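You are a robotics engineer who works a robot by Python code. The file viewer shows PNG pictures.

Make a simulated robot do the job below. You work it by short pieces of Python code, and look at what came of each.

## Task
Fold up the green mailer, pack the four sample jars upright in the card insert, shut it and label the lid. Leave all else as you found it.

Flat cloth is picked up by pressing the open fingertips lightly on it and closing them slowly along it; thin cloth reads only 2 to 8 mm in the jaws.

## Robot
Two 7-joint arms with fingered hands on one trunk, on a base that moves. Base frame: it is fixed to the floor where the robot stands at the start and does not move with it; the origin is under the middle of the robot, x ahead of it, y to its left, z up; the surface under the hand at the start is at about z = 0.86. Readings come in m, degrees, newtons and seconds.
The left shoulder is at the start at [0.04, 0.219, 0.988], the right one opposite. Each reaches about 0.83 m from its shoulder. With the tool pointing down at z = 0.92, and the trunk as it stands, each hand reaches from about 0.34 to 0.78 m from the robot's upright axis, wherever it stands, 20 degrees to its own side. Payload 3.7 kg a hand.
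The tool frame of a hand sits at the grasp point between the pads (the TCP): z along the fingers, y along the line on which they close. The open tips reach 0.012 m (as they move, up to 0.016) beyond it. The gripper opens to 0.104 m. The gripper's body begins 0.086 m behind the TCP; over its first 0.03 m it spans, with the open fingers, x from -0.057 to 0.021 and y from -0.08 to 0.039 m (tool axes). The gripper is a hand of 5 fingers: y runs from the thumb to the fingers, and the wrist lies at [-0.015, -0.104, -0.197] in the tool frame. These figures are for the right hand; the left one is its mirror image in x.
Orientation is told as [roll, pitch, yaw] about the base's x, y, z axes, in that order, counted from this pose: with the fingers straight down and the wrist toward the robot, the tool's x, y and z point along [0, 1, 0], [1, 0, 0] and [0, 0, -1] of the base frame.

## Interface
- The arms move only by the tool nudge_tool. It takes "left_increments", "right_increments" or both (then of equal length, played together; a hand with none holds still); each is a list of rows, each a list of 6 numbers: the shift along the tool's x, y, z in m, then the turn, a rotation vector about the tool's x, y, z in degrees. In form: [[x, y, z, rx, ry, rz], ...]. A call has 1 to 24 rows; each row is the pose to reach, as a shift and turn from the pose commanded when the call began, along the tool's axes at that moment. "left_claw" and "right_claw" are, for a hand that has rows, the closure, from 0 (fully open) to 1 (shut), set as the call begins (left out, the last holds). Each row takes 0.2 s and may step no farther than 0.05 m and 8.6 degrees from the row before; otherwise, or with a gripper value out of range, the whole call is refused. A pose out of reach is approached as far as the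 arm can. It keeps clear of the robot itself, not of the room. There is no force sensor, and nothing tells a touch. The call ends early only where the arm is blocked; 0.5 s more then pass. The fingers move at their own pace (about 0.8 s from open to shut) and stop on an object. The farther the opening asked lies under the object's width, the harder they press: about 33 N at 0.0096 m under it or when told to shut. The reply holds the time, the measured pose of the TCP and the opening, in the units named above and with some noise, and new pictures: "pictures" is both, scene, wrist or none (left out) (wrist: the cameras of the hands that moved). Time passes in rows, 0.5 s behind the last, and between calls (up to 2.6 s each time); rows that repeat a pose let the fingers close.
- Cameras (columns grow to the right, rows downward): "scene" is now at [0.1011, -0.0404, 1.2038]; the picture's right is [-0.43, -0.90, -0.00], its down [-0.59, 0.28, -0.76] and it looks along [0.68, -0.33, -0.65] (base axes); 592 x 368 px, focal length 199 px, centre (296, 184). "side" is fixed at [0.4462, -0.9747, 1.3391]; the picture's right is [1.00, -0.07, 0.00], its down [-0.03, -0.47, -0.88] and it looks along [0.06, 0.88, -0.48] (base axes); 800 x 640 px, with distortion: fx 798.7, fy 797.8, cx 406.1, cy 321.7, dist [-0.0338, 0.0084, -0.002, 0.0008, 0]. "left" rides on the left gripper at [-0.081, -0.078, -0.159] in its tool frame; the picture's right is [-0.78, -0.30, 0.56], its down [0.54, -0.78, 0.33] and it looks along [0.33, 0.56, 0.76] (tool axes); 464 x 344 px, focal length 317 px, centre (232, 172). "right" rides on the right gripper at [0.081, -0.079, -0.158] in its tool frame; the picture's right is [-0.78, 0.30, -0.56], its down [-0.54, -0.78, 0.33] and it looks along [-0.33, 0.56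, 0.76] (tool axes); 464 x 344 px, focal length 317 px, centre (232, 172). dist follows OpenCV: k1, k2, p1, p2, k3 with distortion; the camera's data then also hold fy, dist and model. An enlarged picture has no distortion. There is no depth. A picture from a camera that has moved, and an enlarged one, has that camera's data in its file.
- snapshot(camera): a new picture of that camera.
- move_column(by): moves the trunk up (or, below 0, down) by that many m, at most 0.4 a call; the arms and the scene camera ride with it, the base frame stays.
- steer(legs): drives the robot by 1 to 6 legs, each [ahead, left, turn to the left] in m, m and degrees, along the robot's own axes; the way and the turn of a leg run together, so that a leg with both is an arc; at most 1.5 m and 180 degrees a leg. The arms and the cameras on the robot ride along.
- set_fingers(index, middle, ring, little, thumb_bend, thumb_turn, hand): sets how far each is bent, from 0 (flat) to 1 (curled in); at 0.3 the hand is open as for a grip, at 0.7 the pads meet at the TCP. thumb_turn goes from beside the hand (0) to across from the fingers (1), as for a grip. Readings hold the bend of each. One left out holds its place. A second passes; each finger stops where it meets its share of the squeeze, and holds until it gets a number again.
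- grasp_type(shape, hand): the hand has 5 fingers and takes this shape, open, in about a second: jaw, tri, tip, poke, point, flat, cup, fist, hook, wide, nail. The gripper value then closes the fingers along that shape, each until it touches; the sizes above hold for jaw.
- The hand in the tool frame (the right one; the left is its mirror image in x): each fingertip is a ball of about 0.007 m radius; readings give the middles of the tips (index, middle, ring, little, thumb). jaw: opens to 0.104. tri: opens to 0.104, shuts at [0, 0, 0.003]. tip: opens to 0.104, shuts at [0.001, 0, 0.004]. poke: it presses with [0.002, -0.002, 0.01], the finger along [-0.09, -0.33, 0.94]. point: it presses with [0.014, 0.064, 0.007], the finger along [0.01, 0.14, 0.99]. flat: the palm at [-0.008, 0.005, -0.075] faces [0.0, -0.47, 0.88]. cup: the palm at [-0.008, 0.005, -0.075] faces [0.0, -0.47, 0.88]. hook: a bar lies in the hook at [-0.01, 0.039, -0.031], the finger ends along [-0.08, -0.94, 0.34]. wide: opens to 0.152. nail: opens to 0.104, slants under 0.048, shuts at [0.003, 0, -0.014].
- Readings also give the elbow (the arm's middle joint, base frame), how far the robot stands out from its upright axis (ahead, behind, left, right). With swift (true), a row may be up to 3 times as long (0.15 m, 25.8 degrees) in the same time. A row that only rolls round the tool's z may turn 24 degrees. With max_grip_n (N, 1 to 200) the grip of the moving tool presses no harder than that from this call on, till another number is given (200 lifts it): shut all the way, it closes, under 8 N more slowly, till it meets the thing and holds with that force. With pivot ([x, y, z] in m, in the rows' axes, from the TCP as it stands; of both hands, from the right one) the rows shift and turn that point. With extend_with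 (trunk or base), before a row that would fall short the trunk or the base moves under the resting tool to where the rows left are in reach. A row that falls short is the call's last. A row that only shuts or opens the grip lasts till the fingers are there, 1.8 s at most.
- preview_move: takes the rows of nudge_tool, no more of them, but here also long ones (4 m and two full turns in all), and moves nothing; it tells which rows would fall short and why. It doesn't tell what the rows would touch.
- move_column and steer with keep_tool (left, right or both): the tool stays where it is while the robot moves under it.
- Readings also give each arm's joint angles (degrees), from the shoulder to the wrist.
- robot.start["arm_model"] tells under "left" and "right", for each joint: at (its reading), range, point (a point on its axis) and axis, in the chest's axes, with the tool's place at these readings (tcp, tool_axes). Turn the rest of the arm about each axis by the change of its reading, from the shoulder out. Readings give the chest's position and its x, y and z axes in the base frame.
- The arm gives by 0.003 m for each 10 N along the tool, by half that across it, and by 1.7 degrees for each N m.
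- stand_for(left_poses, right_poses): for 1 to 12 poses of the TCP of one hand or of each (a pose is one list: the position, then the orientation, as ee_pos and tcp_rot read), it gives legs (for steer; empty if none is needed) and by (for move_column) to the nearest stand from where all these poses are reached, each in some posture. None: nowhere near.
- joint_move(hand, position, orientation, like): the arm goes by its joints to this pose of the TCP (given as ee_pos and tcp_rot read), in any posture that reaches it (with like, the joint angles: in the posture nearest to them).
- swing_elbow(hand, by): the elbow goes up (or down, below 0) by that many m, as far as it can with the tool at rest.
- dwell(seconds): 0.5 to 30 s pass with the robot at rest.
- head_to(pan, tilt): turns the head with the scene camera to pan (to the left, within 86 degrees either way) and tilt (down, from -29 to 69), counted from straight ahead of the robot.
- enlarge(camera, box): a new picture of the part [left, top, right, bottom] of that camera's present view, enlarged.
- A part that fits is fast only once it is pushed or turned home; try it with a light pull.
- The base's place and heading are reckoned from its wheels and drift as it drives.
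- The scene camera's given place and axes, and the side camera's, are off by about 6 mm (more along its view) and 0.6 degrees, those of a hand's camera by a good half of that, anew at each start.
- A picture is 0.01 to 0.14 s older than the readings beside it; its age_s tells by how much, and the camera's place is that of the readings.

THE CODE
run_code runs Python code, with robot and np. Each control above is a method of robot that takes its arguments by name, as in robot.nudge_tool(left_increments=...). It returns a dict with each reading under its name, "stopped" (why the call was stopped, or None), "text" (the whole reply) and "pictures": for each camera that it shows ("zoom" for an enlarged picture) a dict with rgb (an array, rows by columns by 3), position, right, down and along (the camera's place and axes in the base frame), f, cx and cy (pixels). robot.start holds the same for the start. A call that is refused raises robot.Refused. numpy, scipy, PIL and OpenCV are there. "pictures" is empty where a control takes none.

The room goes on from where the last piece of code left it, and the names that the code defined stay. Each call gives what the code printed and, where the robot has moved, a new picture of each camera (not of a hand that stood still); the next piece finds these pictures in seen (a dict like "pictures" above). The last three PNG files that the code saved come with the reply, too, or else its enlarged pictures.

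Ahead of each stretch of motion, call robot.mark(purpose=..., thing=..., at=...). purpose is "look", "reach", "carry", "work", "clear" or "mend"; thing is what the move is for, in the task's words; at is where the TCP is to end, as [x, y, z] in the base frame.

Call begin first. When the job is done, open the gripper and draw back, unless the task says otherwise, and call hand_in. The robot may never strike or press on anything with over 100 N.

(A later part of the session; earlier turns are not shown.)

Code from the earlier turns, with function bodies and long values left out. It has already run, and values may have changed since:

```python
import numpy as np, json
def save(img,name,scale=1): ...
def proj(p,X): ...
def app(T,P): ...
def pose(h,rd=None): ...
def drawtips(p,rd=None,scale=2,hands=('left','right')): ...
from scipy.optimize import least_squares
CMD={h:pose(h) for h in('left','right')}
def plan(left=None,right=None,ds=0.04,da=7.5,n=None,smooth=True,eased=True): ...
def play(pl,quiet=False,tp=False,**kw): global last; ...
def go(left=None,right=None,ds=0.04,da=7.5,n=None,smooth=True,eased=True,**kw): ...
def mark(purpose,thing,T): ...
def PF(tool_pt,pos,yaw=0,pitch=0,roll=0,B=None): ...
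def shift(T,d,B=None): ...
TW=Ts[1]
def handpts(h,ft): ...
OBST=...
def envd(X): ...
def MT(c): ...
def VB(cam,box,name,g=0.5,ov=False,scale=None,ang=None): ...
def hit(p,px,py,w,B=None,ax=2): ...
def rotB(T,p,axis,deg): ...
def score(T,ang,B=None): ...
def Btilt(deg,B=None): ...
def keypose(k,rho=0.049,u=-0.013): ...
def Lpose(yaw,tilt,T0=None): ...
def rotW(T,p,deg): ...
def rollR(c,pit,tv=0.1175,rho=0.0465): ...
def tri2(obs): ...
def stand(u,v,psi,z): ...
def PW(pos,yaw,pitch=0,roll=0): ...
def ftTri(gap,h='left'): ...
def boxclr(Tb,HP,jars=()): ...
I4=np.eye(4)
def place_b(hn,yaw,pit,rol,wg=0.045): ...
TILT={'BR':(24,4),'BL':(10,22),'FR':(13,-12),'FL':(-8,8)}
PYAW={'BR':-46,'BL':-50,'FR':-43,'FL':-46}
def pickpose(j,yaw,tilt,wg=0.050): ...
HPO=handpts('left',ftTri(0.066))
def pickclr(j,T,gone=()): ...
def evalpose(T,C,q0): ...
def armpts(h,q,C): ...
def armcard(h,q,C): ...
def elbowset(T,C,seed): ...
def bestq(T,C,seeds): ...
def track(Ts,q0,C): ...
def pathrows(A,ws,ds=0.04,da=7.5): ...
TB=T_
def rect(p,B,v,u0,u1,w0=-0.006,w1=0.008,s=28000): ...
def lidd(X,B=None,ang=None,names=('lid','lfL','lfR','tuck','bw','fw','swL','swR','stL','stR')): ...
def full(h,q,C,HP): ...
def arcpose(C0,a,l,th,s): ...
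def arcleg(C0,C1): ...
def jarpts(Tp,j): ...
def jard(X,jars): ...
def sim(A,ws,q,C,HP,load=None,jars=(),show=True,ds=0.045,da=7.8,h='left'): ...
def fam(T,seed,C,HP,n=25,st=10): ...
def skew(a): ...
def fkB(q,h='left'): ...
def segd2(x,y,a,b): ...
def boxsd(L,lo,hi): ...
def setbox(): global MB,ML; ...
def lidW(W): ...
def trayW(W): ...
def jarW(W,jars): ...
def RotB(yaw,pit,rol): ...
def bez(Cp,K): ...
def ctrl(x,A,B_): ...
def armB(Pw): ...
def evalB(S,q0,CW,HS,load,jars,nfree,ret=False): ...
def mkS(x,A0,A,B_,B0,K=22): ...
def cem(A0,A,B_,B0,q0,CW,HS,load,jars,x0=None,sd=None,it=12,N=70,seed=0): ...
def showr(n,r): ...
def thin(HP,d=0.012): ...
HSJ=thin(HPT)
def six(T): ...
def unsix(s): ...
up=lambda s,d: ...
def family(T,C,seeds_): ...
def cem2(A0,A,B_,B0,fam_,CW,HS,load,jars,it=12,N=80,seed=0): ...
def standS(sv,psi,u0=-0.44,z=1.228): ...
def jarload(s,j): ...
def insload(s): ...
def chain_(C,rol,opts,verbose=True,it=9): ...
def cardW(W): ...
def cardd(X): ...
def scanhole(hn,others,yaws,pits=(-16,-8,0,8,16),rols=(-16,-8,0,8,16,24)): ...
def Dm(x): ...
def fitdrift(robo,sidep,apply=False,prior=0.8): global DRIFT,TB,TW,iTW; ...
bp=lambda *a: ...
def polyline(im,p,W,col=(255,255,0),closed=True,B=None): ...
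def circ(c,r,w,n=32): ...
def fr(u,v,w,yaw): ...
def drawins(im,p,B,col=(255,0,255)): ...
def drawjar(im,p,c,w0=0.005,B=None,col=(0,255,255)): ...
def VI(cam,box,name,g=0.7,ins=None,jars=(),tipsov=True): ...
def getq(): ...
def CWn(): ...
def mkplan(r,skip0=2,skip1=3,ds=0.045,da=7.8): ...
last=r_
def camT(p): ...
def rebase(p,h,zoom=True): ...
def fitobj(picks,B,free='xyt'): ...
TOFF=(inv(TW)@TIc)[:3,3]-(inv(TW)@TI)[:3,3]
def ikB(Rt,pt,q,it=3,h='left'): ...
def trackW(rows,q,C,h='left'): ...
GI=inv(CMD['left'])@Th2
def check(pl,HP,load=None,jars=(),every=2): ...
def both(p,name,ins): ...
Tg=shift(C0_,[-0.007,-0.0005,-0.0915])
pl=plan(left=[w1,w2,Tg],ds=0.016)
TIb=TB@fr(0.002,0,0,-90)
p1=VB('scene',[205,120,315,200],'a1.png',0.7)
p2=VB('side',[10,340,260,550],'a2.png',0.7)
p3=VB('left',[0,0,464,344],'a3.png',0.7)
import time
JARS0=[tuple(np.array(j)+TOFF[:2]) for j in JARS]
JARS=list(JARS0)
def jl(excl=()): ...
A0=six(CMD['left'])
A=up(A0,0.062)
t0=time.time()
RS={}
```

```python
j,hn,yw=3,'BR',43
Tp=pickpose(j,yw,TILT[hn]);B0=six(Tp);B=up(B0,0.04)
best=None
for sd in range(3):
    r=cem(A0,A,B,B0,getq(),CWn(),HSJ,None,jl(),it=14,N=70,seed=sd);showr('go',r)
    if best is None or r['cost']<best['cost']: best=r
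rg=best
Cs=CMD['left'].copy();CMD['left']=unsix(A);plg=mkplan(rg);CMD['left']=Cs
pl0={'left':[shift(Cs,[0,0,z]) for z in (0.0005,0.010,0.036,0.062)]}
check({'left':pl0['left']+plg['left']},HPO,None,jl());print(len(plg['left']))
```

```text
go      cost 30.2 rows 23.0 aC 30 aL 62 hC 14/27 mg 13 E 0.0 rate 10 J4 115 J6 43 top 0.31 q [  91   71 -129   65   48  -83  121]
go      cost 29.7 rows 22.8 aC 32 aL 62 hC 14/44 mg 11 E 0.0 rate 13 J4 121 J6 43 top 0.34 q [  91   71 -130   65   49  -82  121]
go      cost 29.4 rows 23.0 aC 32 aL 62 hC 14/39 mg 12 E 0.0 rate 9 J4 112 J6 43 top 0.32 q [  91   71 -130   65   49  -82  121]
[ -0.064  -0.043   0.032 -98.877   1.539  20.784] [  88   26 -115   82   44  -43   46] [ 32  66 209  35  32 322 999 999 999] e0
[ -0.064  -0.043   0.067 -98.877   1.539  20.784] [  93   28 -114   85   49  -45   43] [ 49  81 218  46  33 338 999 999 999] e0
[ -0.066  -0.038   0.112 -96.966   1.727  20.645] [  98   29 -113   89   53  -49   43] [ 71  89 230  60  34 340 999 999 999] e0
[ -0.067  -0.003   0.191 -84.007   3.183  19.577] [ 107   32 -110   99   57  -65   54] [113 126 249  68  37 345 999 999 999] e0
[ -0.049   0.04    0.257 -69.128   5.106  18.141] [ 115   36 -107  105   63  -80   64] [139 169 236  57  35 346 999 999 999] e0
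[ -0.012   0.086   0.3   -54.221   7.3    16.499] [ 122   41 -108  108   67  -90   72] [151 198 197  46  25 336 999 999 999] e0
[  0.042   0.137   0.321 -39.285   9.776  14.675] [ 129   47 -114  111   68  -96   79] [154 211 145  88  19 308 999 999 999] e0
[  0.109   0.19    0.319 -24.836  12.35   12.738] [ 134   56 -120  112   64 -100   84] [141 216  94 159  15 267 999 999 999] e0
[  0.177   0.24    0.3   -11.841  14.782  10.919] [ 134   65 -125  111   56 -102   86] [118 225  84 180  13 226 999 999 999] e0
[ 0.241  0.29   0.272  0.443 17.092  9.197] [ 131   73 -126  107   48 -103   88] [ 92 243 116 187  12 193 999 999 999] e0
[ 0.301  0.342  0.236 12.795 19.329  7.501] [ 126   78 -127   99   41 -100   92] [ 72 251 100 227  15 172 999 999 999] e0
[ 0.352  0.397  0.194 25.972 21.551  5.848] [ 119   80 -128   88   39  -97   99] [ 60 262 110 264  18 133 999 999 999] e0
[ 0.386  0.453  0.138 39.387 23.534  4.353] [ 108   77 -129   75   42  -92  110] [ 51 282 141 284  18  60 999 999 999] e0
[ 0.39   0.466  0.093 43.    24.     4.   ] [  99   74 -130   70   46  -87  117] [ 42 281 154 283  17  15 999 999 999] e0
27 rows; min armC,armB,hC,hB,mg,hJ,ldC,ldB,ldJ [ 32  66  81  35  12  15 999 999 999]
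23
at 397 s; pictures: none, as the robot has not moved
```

```python
mark('clear','card insert',pl0['left'][-1])
r=play(pl0,left_claw=0.40)
mark('reach','sample jar',Tp)
r=play(plg,tp=True)
p3=VB('left',[0,0,464,344],'a3.png',0.8);p3r=rebase(p3,'left')
im=np.ascontiguousarray(drawtips(p3,scale=2.5))
for jj in jl(): drawjar(im,p3r,jj,B=TW)
save(im,'a3.png')
p1=VB('scene',[205,120,315,200],'a1.png',0.7);both(p1,'a1.png',TIb)
p2=VI('side',[480,130,760,350],'a2.png',0.8)
```

```text
t=398.9 stop=None chest z 1.229
 left [-0.004  -0.0023  0.0974] rpy [ 20.6  -1.8 -94.1] err(mm,deg) [ 0.7 -0.6  4.4] [-0.2  0.2  0.3] gap 0.0612 tri q [  96.   29. -114.   87.   52.  -46.   41.] elb [0.06 0.37 0.38]
 right [-0.3992  0.0316  0.177 ] rpy [-3.5 12.2  0.3] err(mm,deg) [-0.8  1.1  2.1] [ 0.1 -0.1 -0. ] gap 0.0961 point q [  48.   46.  -30.  120.   76. -100.  -10.] elb [-0.7   0.08  0.23]
t=404.7 stop=None chest z 1.223
 left [0.4077 0.5415 0.0958] rpy [  3.8 -23.8  47.4] err(mm,deg) [0.  0.  3.1] [-0.3  0.  -0.2] gap 0.0616 tri q [  98.   75. -126.   70.   44.  -89.  115.] elb [0.11 0.61 0.36]
    bend [0.46, 0.46, 0.95, 0.96, 0.47, 0.99] tips(tool) [[-0.0092, 0.0381, 0.0046], [0.009, 0.0383, 0.0045], [0.0247, -0.007, -0.0562], [0.0363, -0.0079, -0.062], [-0.0003, -0.0391, 0.0026]]
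    tips(box) [[0.4392, 0.5627, 0.1064], [0.4256, 0.5747, 0.1077], [0.3722, 0.5338, 0.1458], [0.3616, 0.5388, 0.1514], [0.3843, 0.5158, 0.0776]]
 right [-0.3963  0.031   0.1772] rpy [-3.6 12.3  0.4] err(mm,deg) [2.1 0.5 2.3] [-0.   0.   0.1] gap 0.0961 point q [  49.   46.  -30.  119.   77. -101.   -9.] elb [-0.7   0.08  0.23]
    bend [0.29, 1.0, 1.0, 1.0, 0.99, 0.87] tips(tool) [[0.0143, 0.062, 0.0003], [-0.01, -0.0072, -0.0575], [-0.025, -0.0086, -0.0619], [-0.0367, -0.0102, -0.0669], [0.0179, 0.0308, -0.0262]]
    tips(box) [[-0.3361, 0.0457, 0.1628], [-0.391, 0.0247, 0.2354], [-0.3911, 0.01, 0.2409], [-0.3913, -0.0014, 0.2469], [-0.361, 0.0508, 0.1951]]
at 405 s; pictures: scene, left, side, a3.png, a1.png, a2.png
```

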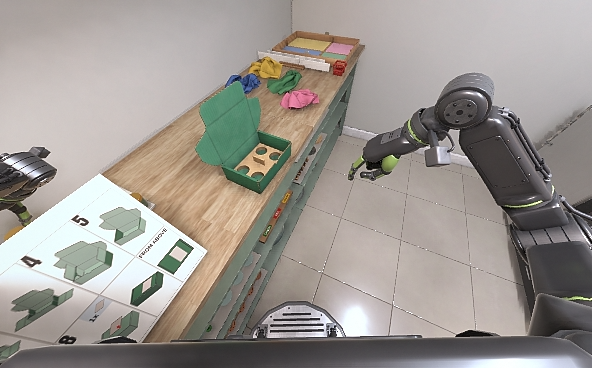

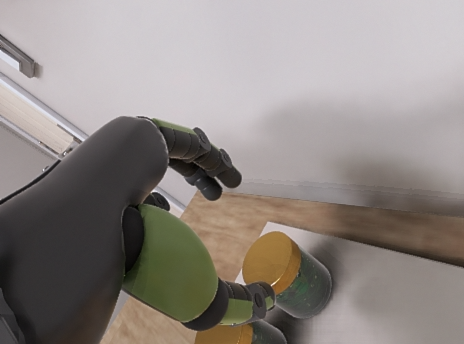

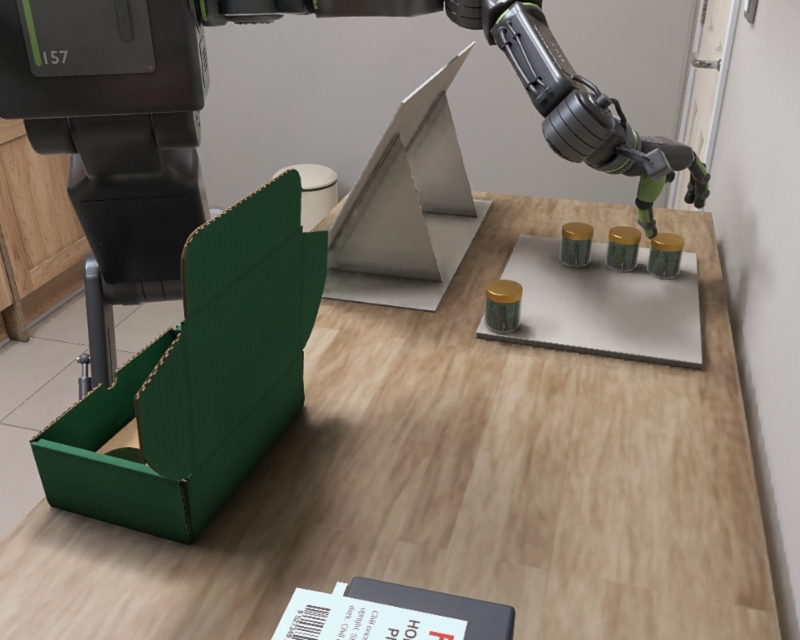

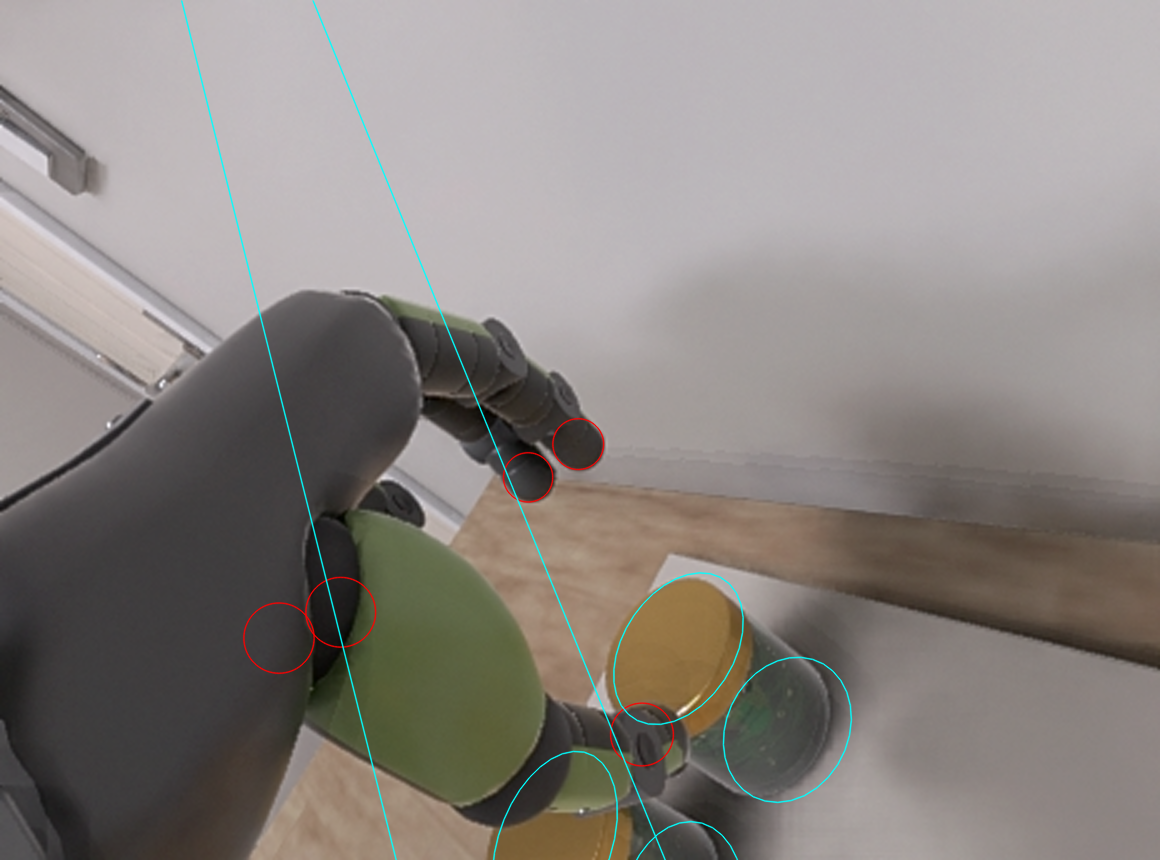

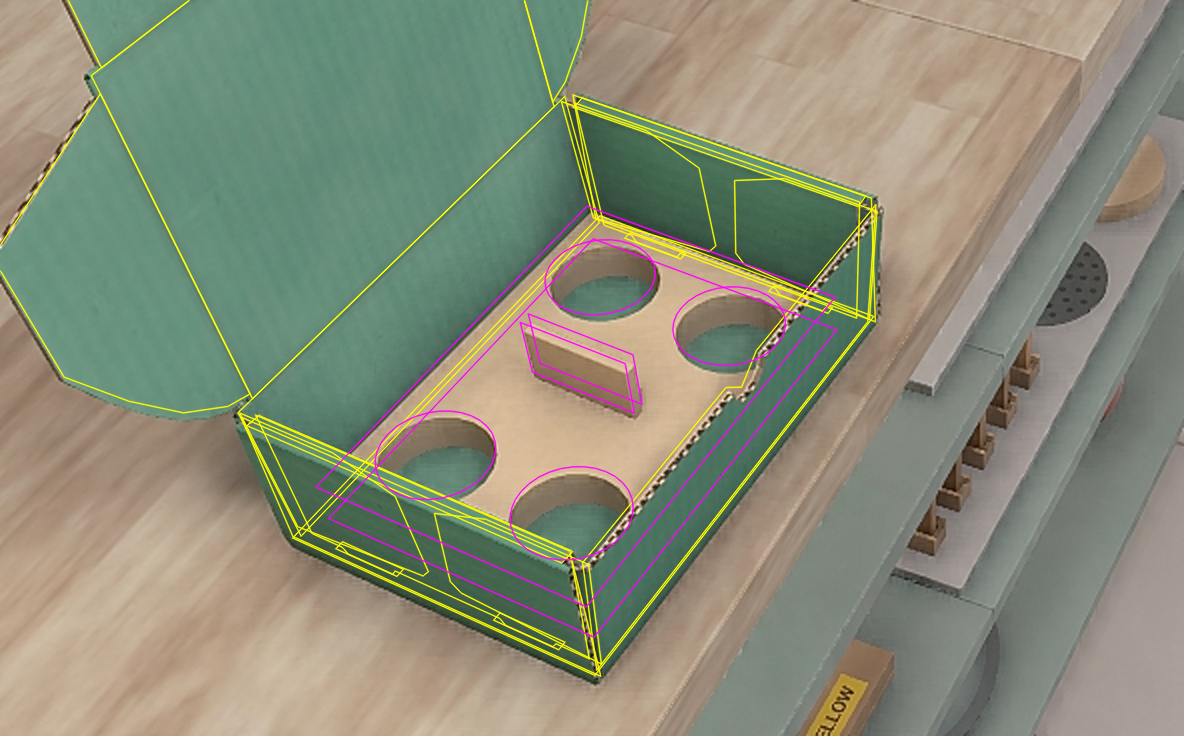

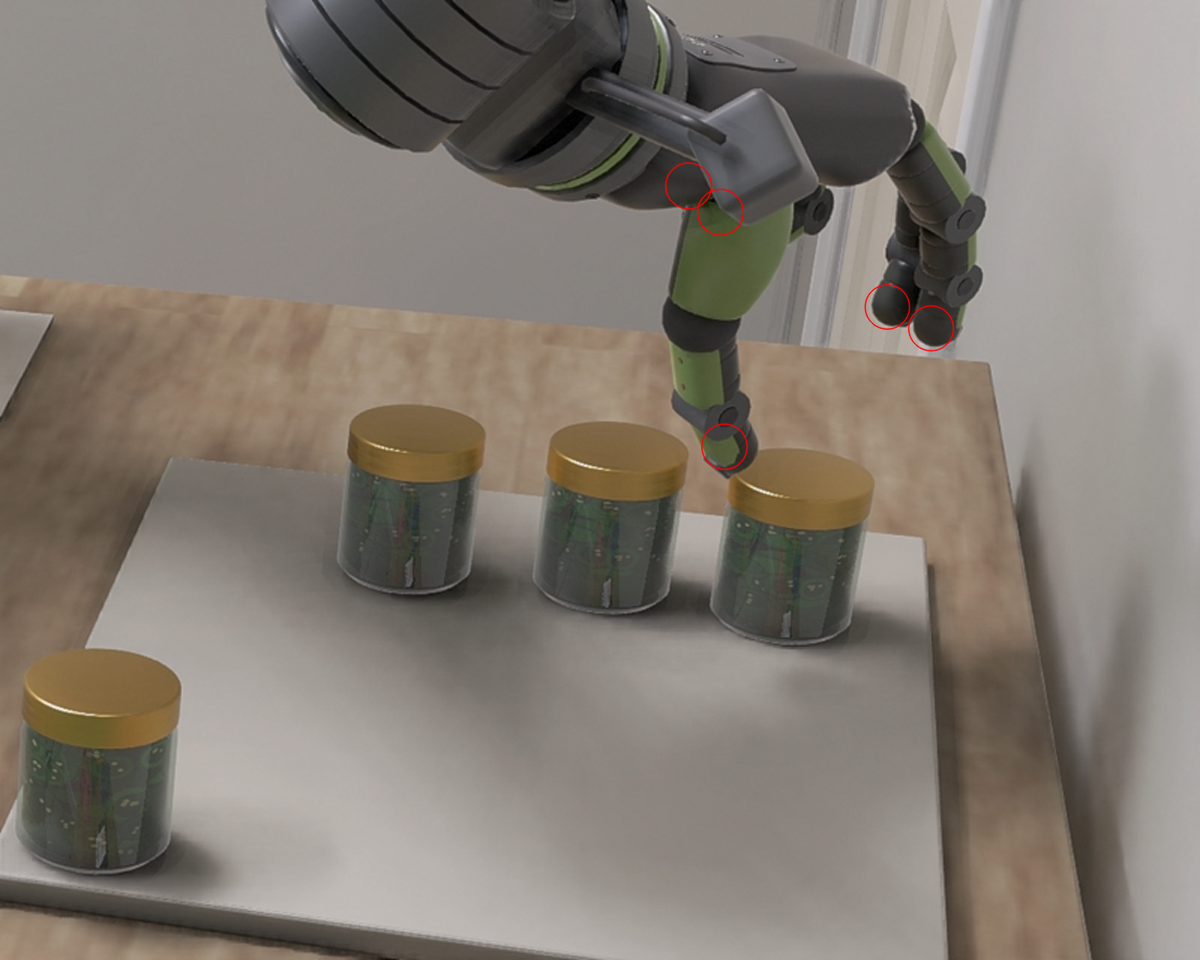

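```python
HOLES={k:(v[0]-0.0015,v[1]+0.0005) for k,v in {'BR': (0.0355, -0.058), 'BL': (0.0355, 0.058), 'FR': (-0.0295, -0.058), 'FL': (-0.0295, 0.058)}.items()}
HPT=handpts('left',ftTri(0.051))
TIPG=np.array([[-0.009,0.028,0.0045],[0.009,0.028,0.0045],[0,-0.0295,0.0026]])
def wgfor(pit,rol,top=0.0475):
    T=PF([0,0,0.003],[0,0,0],0,pit,rol,B=I4);z=app(T,TIPG)[:,2];return top-z.max(),top-z.max()+z.min()
for hn in HOLES:
    print(hn)
    for pit in (-10,-5,0,5,10,15,19):
        best=[]
        for yaw in range(-110,1,5):
            for rol in range(-24,37,4):
                wg,lo=wgfor(pit,rol)
                if lo<0.0265: continue
                c=boxclr(place_b(hn,yaw,pit,rol,wg),HPT);best.append((c[0],yaw,rol,wg,lo,c[1],c[2]))
        best.sort(reverse=True)
        print('  pit',pit,[(round(1e3*b[0],1),b[1],b[2],b[5],str(b[6])) for b in best[:4]])
```

```text
BR
  pit -10 [(np.float64(-7.9), -45, 12, 'stR', 'index2'), (np.float64(-8.0), -35, 36, 'iwR', 'index2'), (np.float64(-8.0), -40, 36, 'iwR', 'index2'), (np.float64(-8.0), -40, 32, 'iwR', 'index2')]
  pit -5 [(np.float64(-4.7), -40, 16, 'iwR', 'index2'), (np.float64(-5.0), -35, 20, 'iwR', 'index2'), (np.float64(-5.1), -45, 12, 'iwR', 'index2'), (np.float64(-5.3), -40, 12, 'lid', 'middle1')]
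  pit 0 [(np.float64(-1.5), -45, 8, 'lid', 'middle1'), (np.float64(-2.0), -40, 16, 'iwR', 'index2'), (np.float64(-2.2), -40, 12, 'lid', 'middle1'), (np.float64(-2.4), -45, 12, 'iwR', 'index2')]
  pit 5 [(np.float64(0.3), -45, 8, 'iwR', 'index2'), (np.float64(-0.7), -45, 4, 'lid', 'middle1'), (np.float64(-0.7), -40, 12, 'bw', 'middle2'), (np.float64(-0.7), -40, 16, 'iwR', 'index2')]
  pit 10 [(np.float64(1.8), -45, 8, 'iwR', 'index2'), (np.float64(1.3), -50, 4, 'iwR', 'index2'), (np.float64(1.1), -45, 4, 'bw', 'middle2'), (np.float64(0.8), -40, 16, 'iwR', 'index2')]
  pit 15 [(np.float64(3.3), -45, 8, 'iwR', 'index2'), (np.float64(2.8), -50, 4, 'iwR', 'index2'), (np.float64(2.8), -50, 0, 'lid', 'palm'), (np.float64(2.6), -45, 4, 'bw', 'middle2')]
  pit 19 [(np.float64(4.9), -50, 0, 'bw', 'middle2'), (np.float64(4.5), -45, 8, 'iwR', 'index2'), (np.float64(4.2), -50, 4, 'iwR', 'index2'), (np.float64(4.0), -45, 4, 'bw', 'middle2')]
BL
  pit -10 [(np.float64(7.4), -55, 32, 'bw', 'middle2'), (np.float64(6.5), -55, 28, 'bw', 'middle2'), (np.float64(6.4), -60, 28, 'iwL', 'thumb3'), (np.float64(6.4), -60, 24, 'iwL', 'thumb3')]
  pit -5 [(np.float64(7.6), -55, 36, 'iwL', 'thumb3'), (np.float64(7.6), -55, 32, 'iwL', 'thumb3'), (np.float64(7.5), -55, 28, 'bw', 'middle2'), (np.float64(6.6), -55, 24, 'bw', 'middle2')]
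  pit 0 [(np.float64(7.5), -55, 36, 'iwL', 'thumb3'), (np.float64(7.4), -55, 32, 'iwL', 'thumb2'), (np.float64(7.4), -50, 36, 'bw', 'middle2'), (np.float64(6.6), -55, 28, 'iwL', 'thumb2')]
  pit 5 [(np.float64(8.2), -50, 36, 'bw', 'middle3'), (np.float64(7.7), -50, 32, 'bw', 'middle2'), (np.float64(7.0), -55, 36, 'iwL', 'thumb2'), (np.float64(6.8), -50, 28, 'bw', 'middle2')]
  pit 10 [(np.float64(8.6), -50, 36, 'bw', 'middle3'), (np.float64(8.4), -50, 32, 'bw', 'middle3'), (np.float64(7.5), -50, 28, 'iwL', 'thumb2'), (np.float64(7.1), -45, 36, 'bw', 'middle3')]
  pit 15 [(np.float64(8.8), -50, 36, 'iwL', 'thumb2'), (np.float64(7.9), -50, 32, 'iwL', 'thumb2'), (np.float64(7.8), -45, 36, 'bw', 'middle3'), (np.float64(7.5), -45, 32, 'bw', 'middle3')]
  pit 19 [(np.float64(6.1), -40, 24, 'bw', 'middle2'), (np.float64(5.9), -45, 24, 'iwL', 'thumb1'), (np.float64(5.4), -40, 20, 'bw', 'middle2'), (np.float64(4.6), -40, 16, 'bw', 'middle2')]
FR
  pit -10 [(np.float64(9.4), -35, -24, 'fw', 'thumb3'), (np.float64(8.8), -35, -20, 'iwR', 'index2'), (np.float64(7.9), -30, -24, 'fw', 'thumb3'), (np.float64(7.9), -30, -20, 'fw', 'thumb3')]
  pit -5 [(np.float64(9.0), -35, -24, 'fw', 'thumb3'), (np.float64(9.0), -35, -20, 'fw', 'thumb3'), (np.float64(8.4), -35, -16, 'iwR', 'index2'), (np.float64(7.7), -40, -24, 'iwR', 'index2')]
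  pit 0 [(np.float64(8.6), -40, -24, 'iwR', 'index2'), (np.float64(8.2), -35, -24, 'fw', 'thumb2'), (np.float64(7.7), -40, -20, 'iwR', 'index2'), (np.float64(7.5), -35, -20, 'fw', 'thumb2')]
  pit 5 [(np.float64(9.1), -40, -24, 'fw', 'thumb2'), (np.float64(8.2), -40, -20, 'fw', 'thumb2'), (np.float64(7.4), -45, -24, 'iwR', 'index2'), (np.float64(7.4), -40, -16, 'fw', 'thumb2')]
  pit 10 [(np.float64(8.2), -45, -24, 'iwR', 'index3'), (np.float64(7.9), -45, -20, 'iwR', 'index2'), (np.float64(7.6), -40, -24, 'fw', 'thumb2'), (np.float64(7.0), -45, -16, 'iwR', 'index2')]
  pit 15 [(np.float64(8.8), -45, -24, 'iwR', 'index3'), (np.float64(8.1), -45, -20, 'fw', 'thumb1'), (np.float64(7.6), -50, -24, 'iwR', 'index3'), (np.float64(7.4), -50, -20, 'iwR', 'index3')]
  pit 19 [(np.float64(8.3), -50, -24, 'iwR', 'index3'), (np.float64(8.0), -50, -20, 'iwR', 'index3'), (np.float64(7.3), -55, -24, 'iwR', 'index3'), (np.float64(7.3), -45, -24, 'fw', 'thumb1')]
FL
  pit -10 [(np.float64(9.9), -40, -4, 'fw', 'thumb2'), (np.float64(9.9), -45, 4, 'iwL', 'thumb2'), (np.float64(9.0), -40, 0, 'fw', 'thumb2'), (np.float64(8.9), -40, -8, 'iwL', 'thumb2')]
  pit -5 [(np.float64(8.2), -45, 4, 'fw', 'thumb2'), (np.float64(8.1), -40, -4, 'fw', 'thumb2'), (np.float64(7.7), -35, -12, 'fw', 'thumb2'), (np.float64(7.6), -50, 12, 'iwL', 'thumb2')]
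  pit 0 [(np.float64(6.7), -45, 4, 'fw', 'thumb2'), (np.float64(6.4), -40, -4, 'fw', 'thumb2'), (np.float64(6.0), -50, 12, 'iwL', 'thumb2'), (np.float64(6.0), -35, -12, 'fw', 'thumb2')]
  pit 5 [(np.float64(4.8), -45, 4, 'fw', 'thumb2'), (np.float64(4.7), -40, -4, 'fw', 'thumb2'), (np.float64(4.2), -45, 0, 'iwL', 'thumb2'), (np.float64(4.1), -35, -12, 'fw', 'thumb2')]
  pit 10 [(np.float64(2.7), -40, -4, 'fw', 'thumb2'), (np.float64(2.2), -45, 4, 'fw', 'thumb2'), (np.float64(2.2), -50, 8, 'iwL', 'thumb2'), (np.float64(2.2), -45, 0, 'iwL', 'thumb2')]
  pit 15 [(np.float64(-0.2), -40, -4, 'fw', 'thumb2'), (np.float64(-0.3), -50, 8, 'fw', 'thumb2'), (np.float64(-0.5), -45, 0, 'iwL', 'thumb2'), (np.float64(-1.1), -45, 4, 'fw', 'thumb2')]
  pit 19 [(np.float64(-4.2), -40, -4, 'fw', 'thumb1'), (np.float64(-4.4), -45, 0, 'stL', 'thumb1'), (np.float64(-4.6), -40, 0, 'fw', 'thumb2'), (np.float64(-5.0), -45, 4, 'fw', 'thumb1')]
at 405 s; pictures: none, as the robot has not moved
```

```python
p3=VB('left',[215,215,355,325],'a3.png',0.8);p3r=rebase(p3,'left')
p2=VB('side',[625,205,715,285],'a2.png',0.8)
```

```text
at 405 s; pictures: a3.png, a2.png
```

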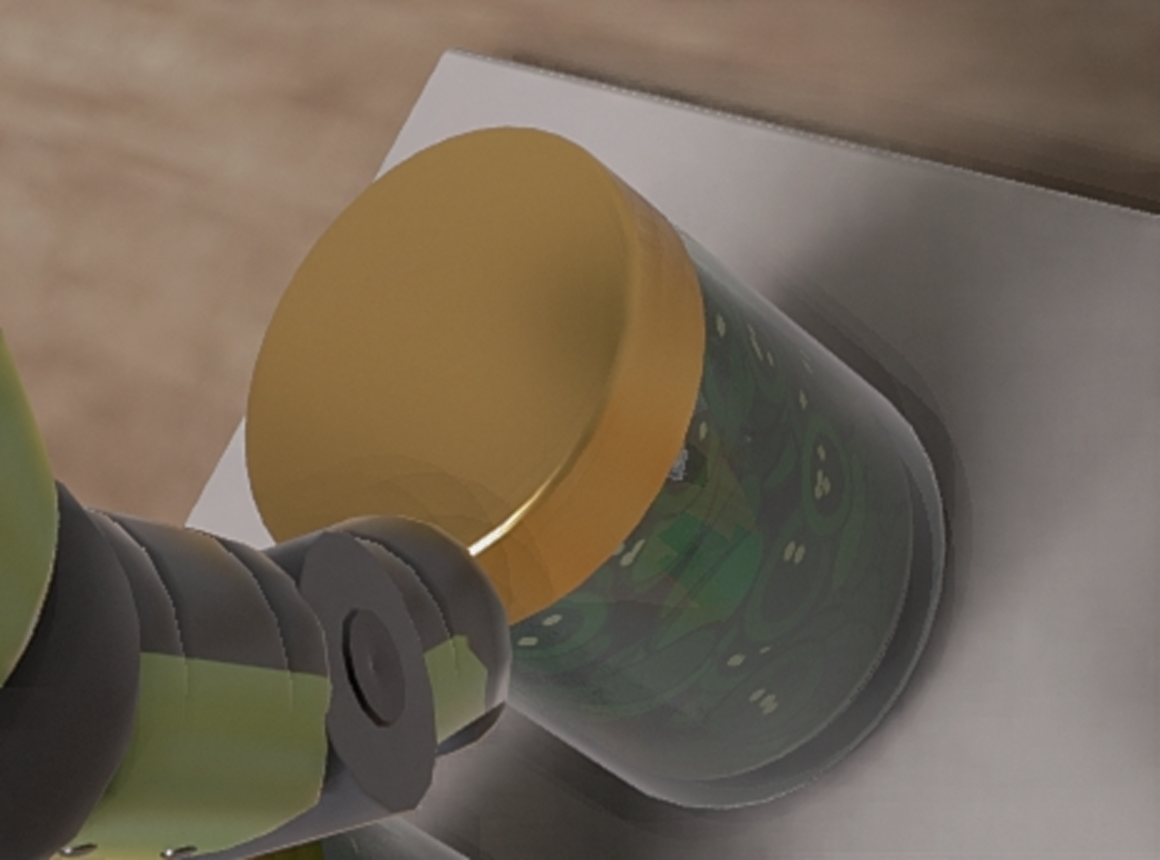

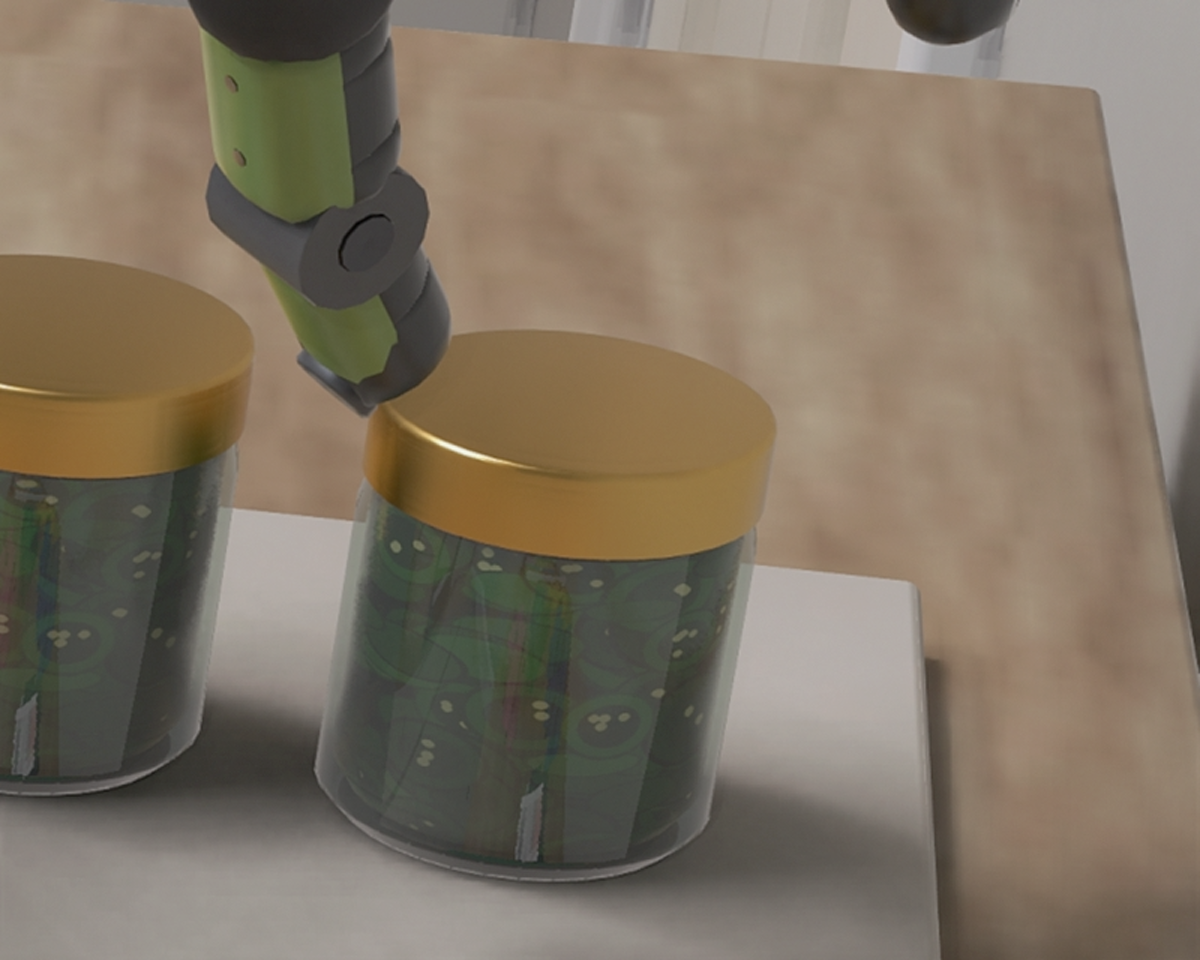

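```python
def cres(p,pts,c,w,r,B):
    X=np.array([hit(p,a,b,w,B) for a,b in pts]);d=X[:,:2]-c;n=np.linalg.norm(d,axis=1);Y=np.c_[c+d/n[:,None]*r,np.full(len(X),w)]
    # residual in picture mm along the normal
    t=np.c_[-d[:,1],d[:,0],0*n]/n[:,None];y=proj(p,app(B,Y));y2=proj(p,app(B,Y+1e-4*t))-y;y2/=np.linalg.norm(y2,axis=1)[:,None]
    e=np.array(pts)/p['scale']-y;dep=(app(B,Y)-p['position'])@p['along']
    return (e[:,0]*y2[:,1]-e[:,1]*y2[:,0])/p['f']*dep*1000
top3=[(246,420),(262,330),(300,255),(375,180),(440,143),(510,127),(560,138),(270,530)];cap3=[(690,255),(704,330),(690,420),(655,500),(600,568),(520,620)];bot3=[(925,455),(945,540),(925,640),(860,740),(780,792),(700,808)]
top2=[(520,330),(640,340),(740,376),(776,425)];cap2=[(368,480),(440,528),(530,552),(630,560),(720,547),(757,522)];bot2=[(318,782),(400,848),(530,880),(640,868),(708,820)]
def f(x):
    u,v,w,u2,v2,R,Rb,H,hc=x
    return np.r_[cres(p3r,top3,np.array([u,v]),w+H-0.0005,R,TW),cres(p3r,cap3,np.array([u,v]),w+H-hc,R,TW),cres(p3r,bot3,np.array([u,v]),w,Rb,TW),
                 cres(p2,top2,np.array([u2,v2]),0.005+H-0.0005,R,TW),cres(p2,cap2,np.array([u2,v2]),0.005+H-hc,R,TW),cres(p2,bot2,np.array([u2,v2]),0.005,Rb,TW)]
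s=least_squares(f,[*JARS[3],0.005,*JARS[3],0.022,0.022,0.052,0.011],x_scale=0.001);print(np.round(s.x,4),np.round(s.fun,2))
print(JARS[3], np.round(six(pose('left',last)),4), np.round(six(CMD['left']),4))
```

```text
[0.3896 0.4757 0.0028 0.3924 0.4843 0.0221 0.0218 0.0502 0.0108] [ 0.1  -0.37 -0.48  0.01  0.23  0.1   0.08  0.15 -0.29 -0.15 -0.13 -0.28 -0.3  -0.14 -0.07  0.    0.29  0.32  0.29 -0.31  0.33  0.   -0.01  0.34  0.05  0.24  0.25  0.18  0.07  0.2   0.12 -0.05 -0.56
  0.04 -0.3 ]
(np.float64(0.3903118506410539), np.float64(0.4672491485888541)) [ 0.3896  0.4663  0.0958 42.9027 23.8     3.8   ] [ 0.3896  0.4663  0.0927 43.     24.      4.    ]
at 405 s; pictures: none, as the robot has not moved
```

```python
JH=0.0505;JR=0.022
d=np.array([0.3896,0.4757])-np.array(JARS[3]);print(d)
JARS=[JARS[0]]+[tuple(np.array(JARS[i])+d) for i in (1,2,3)]
print(OBST)
TILT={'BR':(15,6),'BL':(3,24),'FR':(5,-16),'FL':(-8,6)};PYAW={'BR':-46,'BL':-53,'FR':-40,'FL':-44}
HPO=handpts('left',ftTri(0.061))
for yw in (36,40,43,47):
    wg,lo=wgfor(*TILT['BR'],top=0.049);Tp=pickpose(3,yw,TILT['BR'],wg)
    X=app(Tp,HPO[0]);ds={n:round(1e3*(d_-HPO[1]).min()) for n,d_ in envd(X).items()}
    pl=plan(left=[shift(Tp,[0,0,0.022]),Tp],ds=0.015);print(yw,round(wg,4),round(lo,4),{k:v for k,v in ds.items() if v<60});check(pl,HPO,None,jl([3]),every=9)
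```

```text
[-0.0007  0.0085]
{'disp': ([0.171, -0.34, -0.01], [0.281, -0.22, 0.072]), 'label': ([0.134, -0.317, 0.069], [0.252, -0.238, 0.074]), 'tray': ([0.17, 0.247, -0.01], [0.44, 0.53, 0.005]), 'table': ([-0.15, -1.5, -0.05], [0.47, 0.9, -0.003]), 'wall': ([0.47, -2, -1], [0.6, 2, 2])}
36 0.0423 0.035 {'tray': 20, 'table': 28, 'wall': 36, 'jar3': 12, 'jar4': 6}
[ 0.389  0.469  0.087 41.322 21.952  4.576] [  97   76 -126   71   45  -87  114] [ 36 289 155 291  21  23 999 999 999] e0
[ 0.389  0.475  0.045 36.    15.     6.   ] [  93   78 -126   69   49  -76  110] [ 30 310 168 312  21  12 999 999 999] e0
5 rows; min armC,armB,hC,hB,mg,hJ,ldC,ldB,ldJ [ 30 289 155 291  21  12 999 999 999]
40 0.0423 0.035 {'tray': 20, 'table': 28, 'wall': 37, 'jar3': 14, 'jar4': 6}
[ 0.389  0.469  0.087 42.264 21.939  4.516] [  97   76 -126   70   46  -87  115] [ 36 288 157 291  21  23 999 999 999] e0
[ 0.389  0.475  0.045 40.    15.     6.   ] [  92   75 -125   66   52  -78  111] [ 29 308 174 310  22  14 999 999 999] e0
5 rows; min armC,armB,hC,hB,mg,hJ,ldC,ldB,ldJ [ 29 288 157 291  21  14 999 999 999]
43 0.0423 0.035 {'tray': 20, 'table': 28, 'wall': 38, 'jar3': 16, 'jar4': 6}
[ 0.389  0.469  0.087 42.97  21.93   4.471] [  97   75 -126   69   46  -87  115] [ 36 288 158 291  21  24 999 999 999] e0
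[ 0.389  0.475  0.045 43.    15.     6.   ] [  91   74 -125   63   55  -79  112] [ 28 308 180 310  22  16 999 999 999] e0
5 rows; min armC,armB,hC,hB,mg,hJ,ldC,ldB,ldJ [ 28 288 158 291  21  16 999 999 999]
47 0.0423 0.035 {'tray': 20, 'table': 28, 'wall': 39, 'jar3': 19, 'jar4': 6}
[ 0.389  0.469  0.087 43.912 21.918  4.411] [  96   75 -126   69   47  -88  115] [ 36 288 160 290  21  24 999 999 999] e0
[ 0.389  0.475  0.045 47.    15.     6.   ] [  90   71 -124   59   58  -81  113] [ 26 308 187 310  23  19 999 999 999] e0
5 rows; min armC,armB,hC,hB,mg,hJ,ldC,ldB,ldJ [ 26 288 160 290  21  19 999 999 999]
at 405 s; pictures: none, as the robot has not moved
```

```python
wg,lo=wgfor(*TILT['BR'],top=0.0487);Tp=pickpose(3,42,TILT['BR'],wg)
w1=pickpose(3,42.3,(19,5),wg+0.024)
mark('reach','sample jar',Tp)
r=go(left=[w1,Tp],ds=0.016,tp=True)
p3=VB('left',[150,130,350,290],'a3.png',0.8);p3r=rebase(p3,'left')
im=np.ascontiguousarray(drawtips(p3,scale=2.5))
def drawjar(im,p,c,w0=0.0028,B=None,col=(0,255,255)):
    for w in (w0,w0+JH): polyline(im,p,circ(c,JR,w),col,B=B)
drawjar(im,p3r,JARS[3],B=TW);save(im,'a3.png')
p2=VI('side',[600,185,730,295],'a2.png',0.8)
```

```text
t=406.1 stop=None chest z 1.223
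 left [0.408  0.5517 0.046 ] rpy [  6.1 -15.1  46.9] err(mm,deg) [1.4 1.6 1.1] [0.1 0.  0.4] gap 0.0616 tri q [  91.   74. -124.   63.   54.  -79.  111.] elb [0.11 0.61 0.35]
    bend [0.46, 0.46, 0.95, 0.96, 0.47, 0.99] tips(tool) [[-0.0092, 0.0381, 0.0046], [0.009, 0.0383, 0.0045], [0.0247, -0.007, -0.0562], [0.0363, -0.0079, -0.062], [-0.0003, -0.0391, 0.0026]]
    tips(box) [[0.4405, 0.5737, 0.0506], [0.427, 0.5858, 0.0526], [0.3794, 0.5483, 0.1007], [0.3696, 0.5538, 0.1072], [0.3827, 0.5246, 0.0333]]
 right [-0.3961  0.0311  0.1772] rpy [-3.6 12.3  0.4] err(mm,deg) [2.3 0.6 2.3] [-0.   0.   0.1] gap 0.0961 point q [  49.   46.  -30.  119.   77. -101.   -9.] elb [-0.7   0.08  0.23]
    bend [0.29, 1.0, 1.0, 1.0, 0.99, 0.87] tips(tool) [[0.0143, 0.062, 0.0003], [-0.01, -0.0072, -0.0575], [-0.025, -0.0086, -0.0619], [-0.0367, -0.0102, -0.0669], [0.0179, 0.0308, -0.0262]]
    tips(box) [[-0.3359, 0.0458, 0.1628], [-0.3908, 0.0248, 0.2354], [-0.3909, 0.0101, 0.2409], [-0.3912, -0.0013, 0.2469], [-0.3609, 0.0509, 0.1951]]
at 406 s; pictures: scene, left, side, a3.png, a2.png
```

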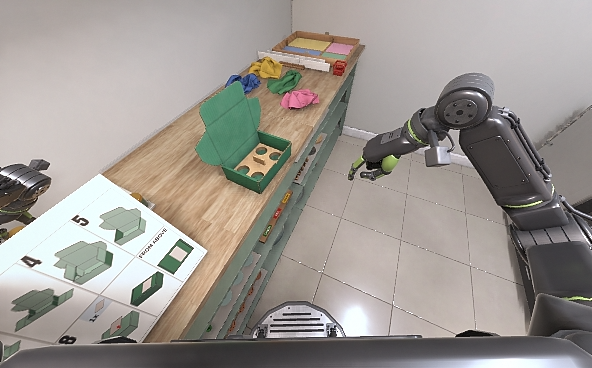

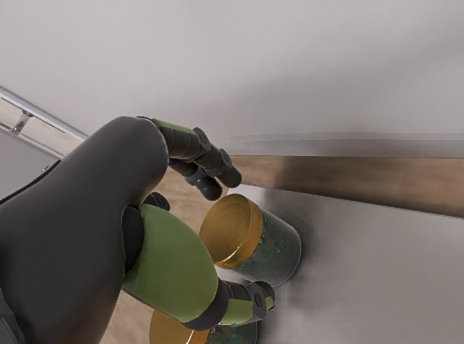

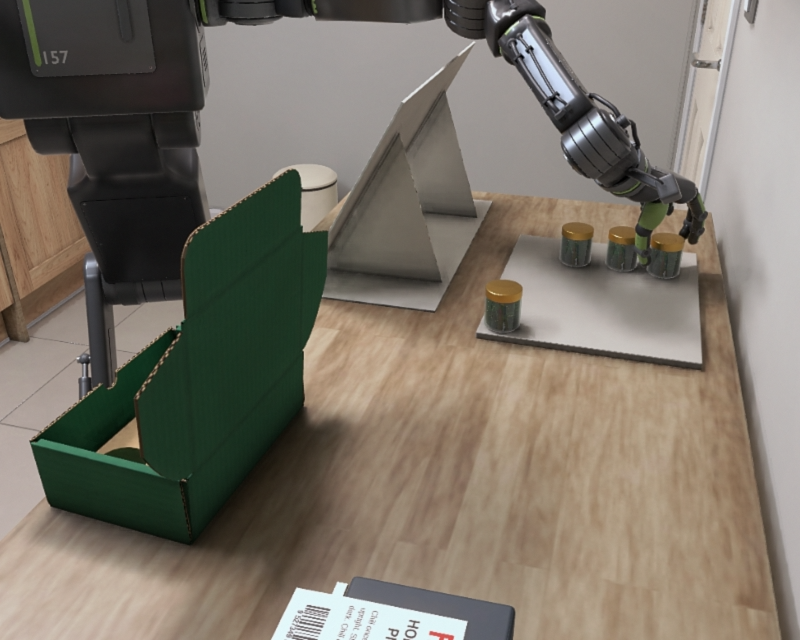

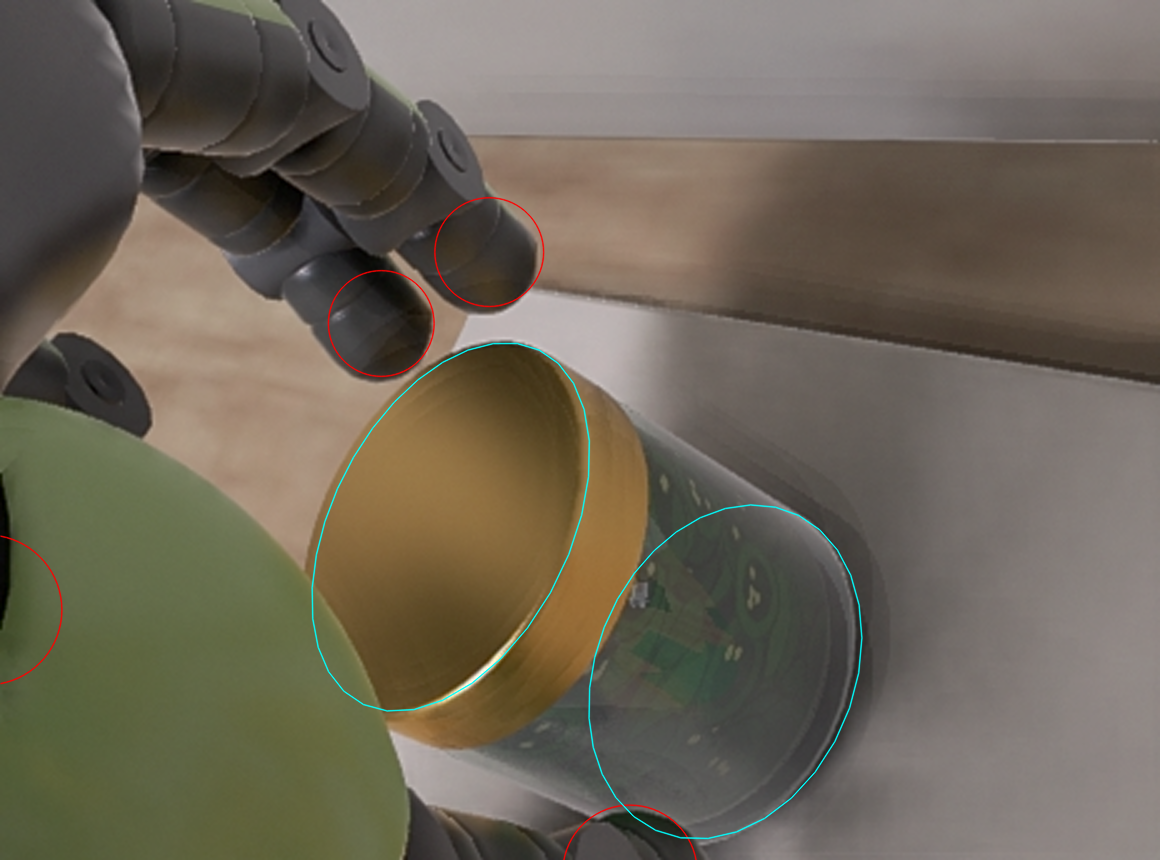

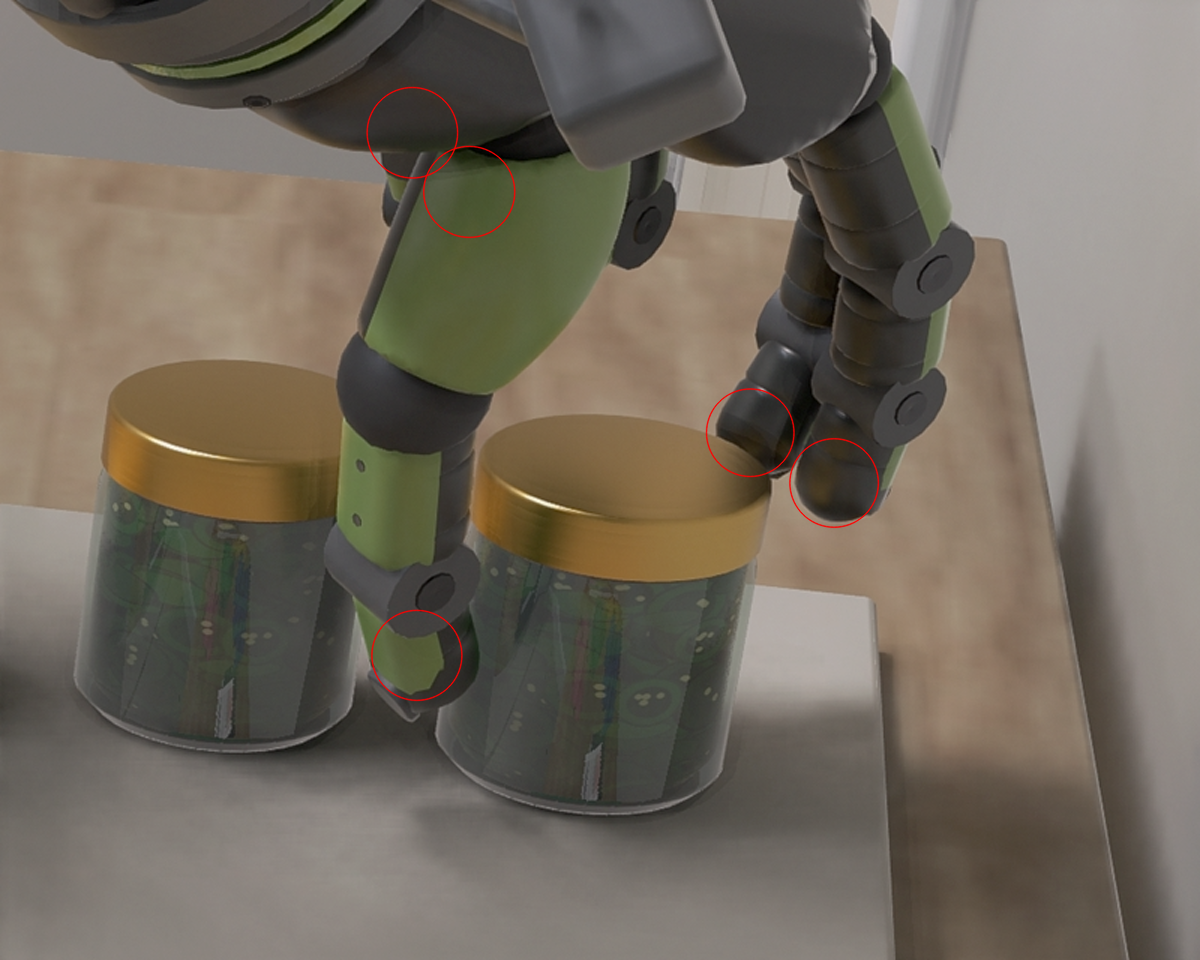

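```python
r=play({'left':[CMD['left'].copy()]},left_claw=0.67,max_grip_n=10,tp=True)
p3=VB('left',[150,130,350,290],'a3.png',0.8);p3r=rebase(p3,'left')
im=np.ascontiguousarray(drawtips(p3,scale=2.5));drawjar(im,p3r,JARS[3],B=TW);save(im,'a3.png')
p2=VI('side',[600,185,730,295],'a2.png',0.8)
```

```text
t=407.2 stop=None chest z 1.223
 left [0.408  0.552  0.0462] rpy [  6.  -15.2  46.9] err(mm,deg) [1.4 1.9 1.3] [ 0.1 -0.1  0.4] gap 0.0388 tri q [  91.   74. -124.   63.   54.  -79.  111.] elb [0.11 0.61 0.35]
    bend [0.55, 0.55, 0.98, 0.99, 0.55, 1.0] tips(tool) [[-0.0079, 0.0267, 0.0044], [0.0094, 0.0262, 0.0042], [0.0246, -0.007, -0.0604], [0.0353, -0.0084, -0.0663], [0.0006, -0.0266, 0.0032]]
    tips(box) [[0.432, 0.5667, 0.0482], [0.4187, 0.5777, 0.05], [0.3789, 0.5475, 0.1048], [0.3694, 0.552, 0.1112], [0.3904, 0.5345, 0.0362]]
 right [-0.3962  0.0311  0.1773] rpy [-3.6 12.3  0.4] err(mm,deg) [2.2 0.5 2.4] [-0.   0.   0.1] gap 0.0961 point q [  49.   46.  -30.  119.   77. -101.   -9.] elb [-0.7   0.08  0.23]
    bend [0.29, 1.0, 1.0, 1.0, 0.99, 0.87] tips(tool) [[0.0143, 0.062, 0.0003], [-0.01, -0.0072, -0.0575], [-0.025, -0.0086, -0.0619], [-0.0367, -0.0102, -0.0669], [0.0179, 0.0308, -0.0262]]
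    tips(box) [[-0.336, 0.0458, 0.1629], [-0.3909, 0.0247, 0.2355], [-0.391, 0.01, 0.241], [-0.3912, -0.0013, 0.247], [-0.3609, 0.0508, 0.1952]]
at 407 s; pictures: scene, left, side, a3.png, a2.png
```

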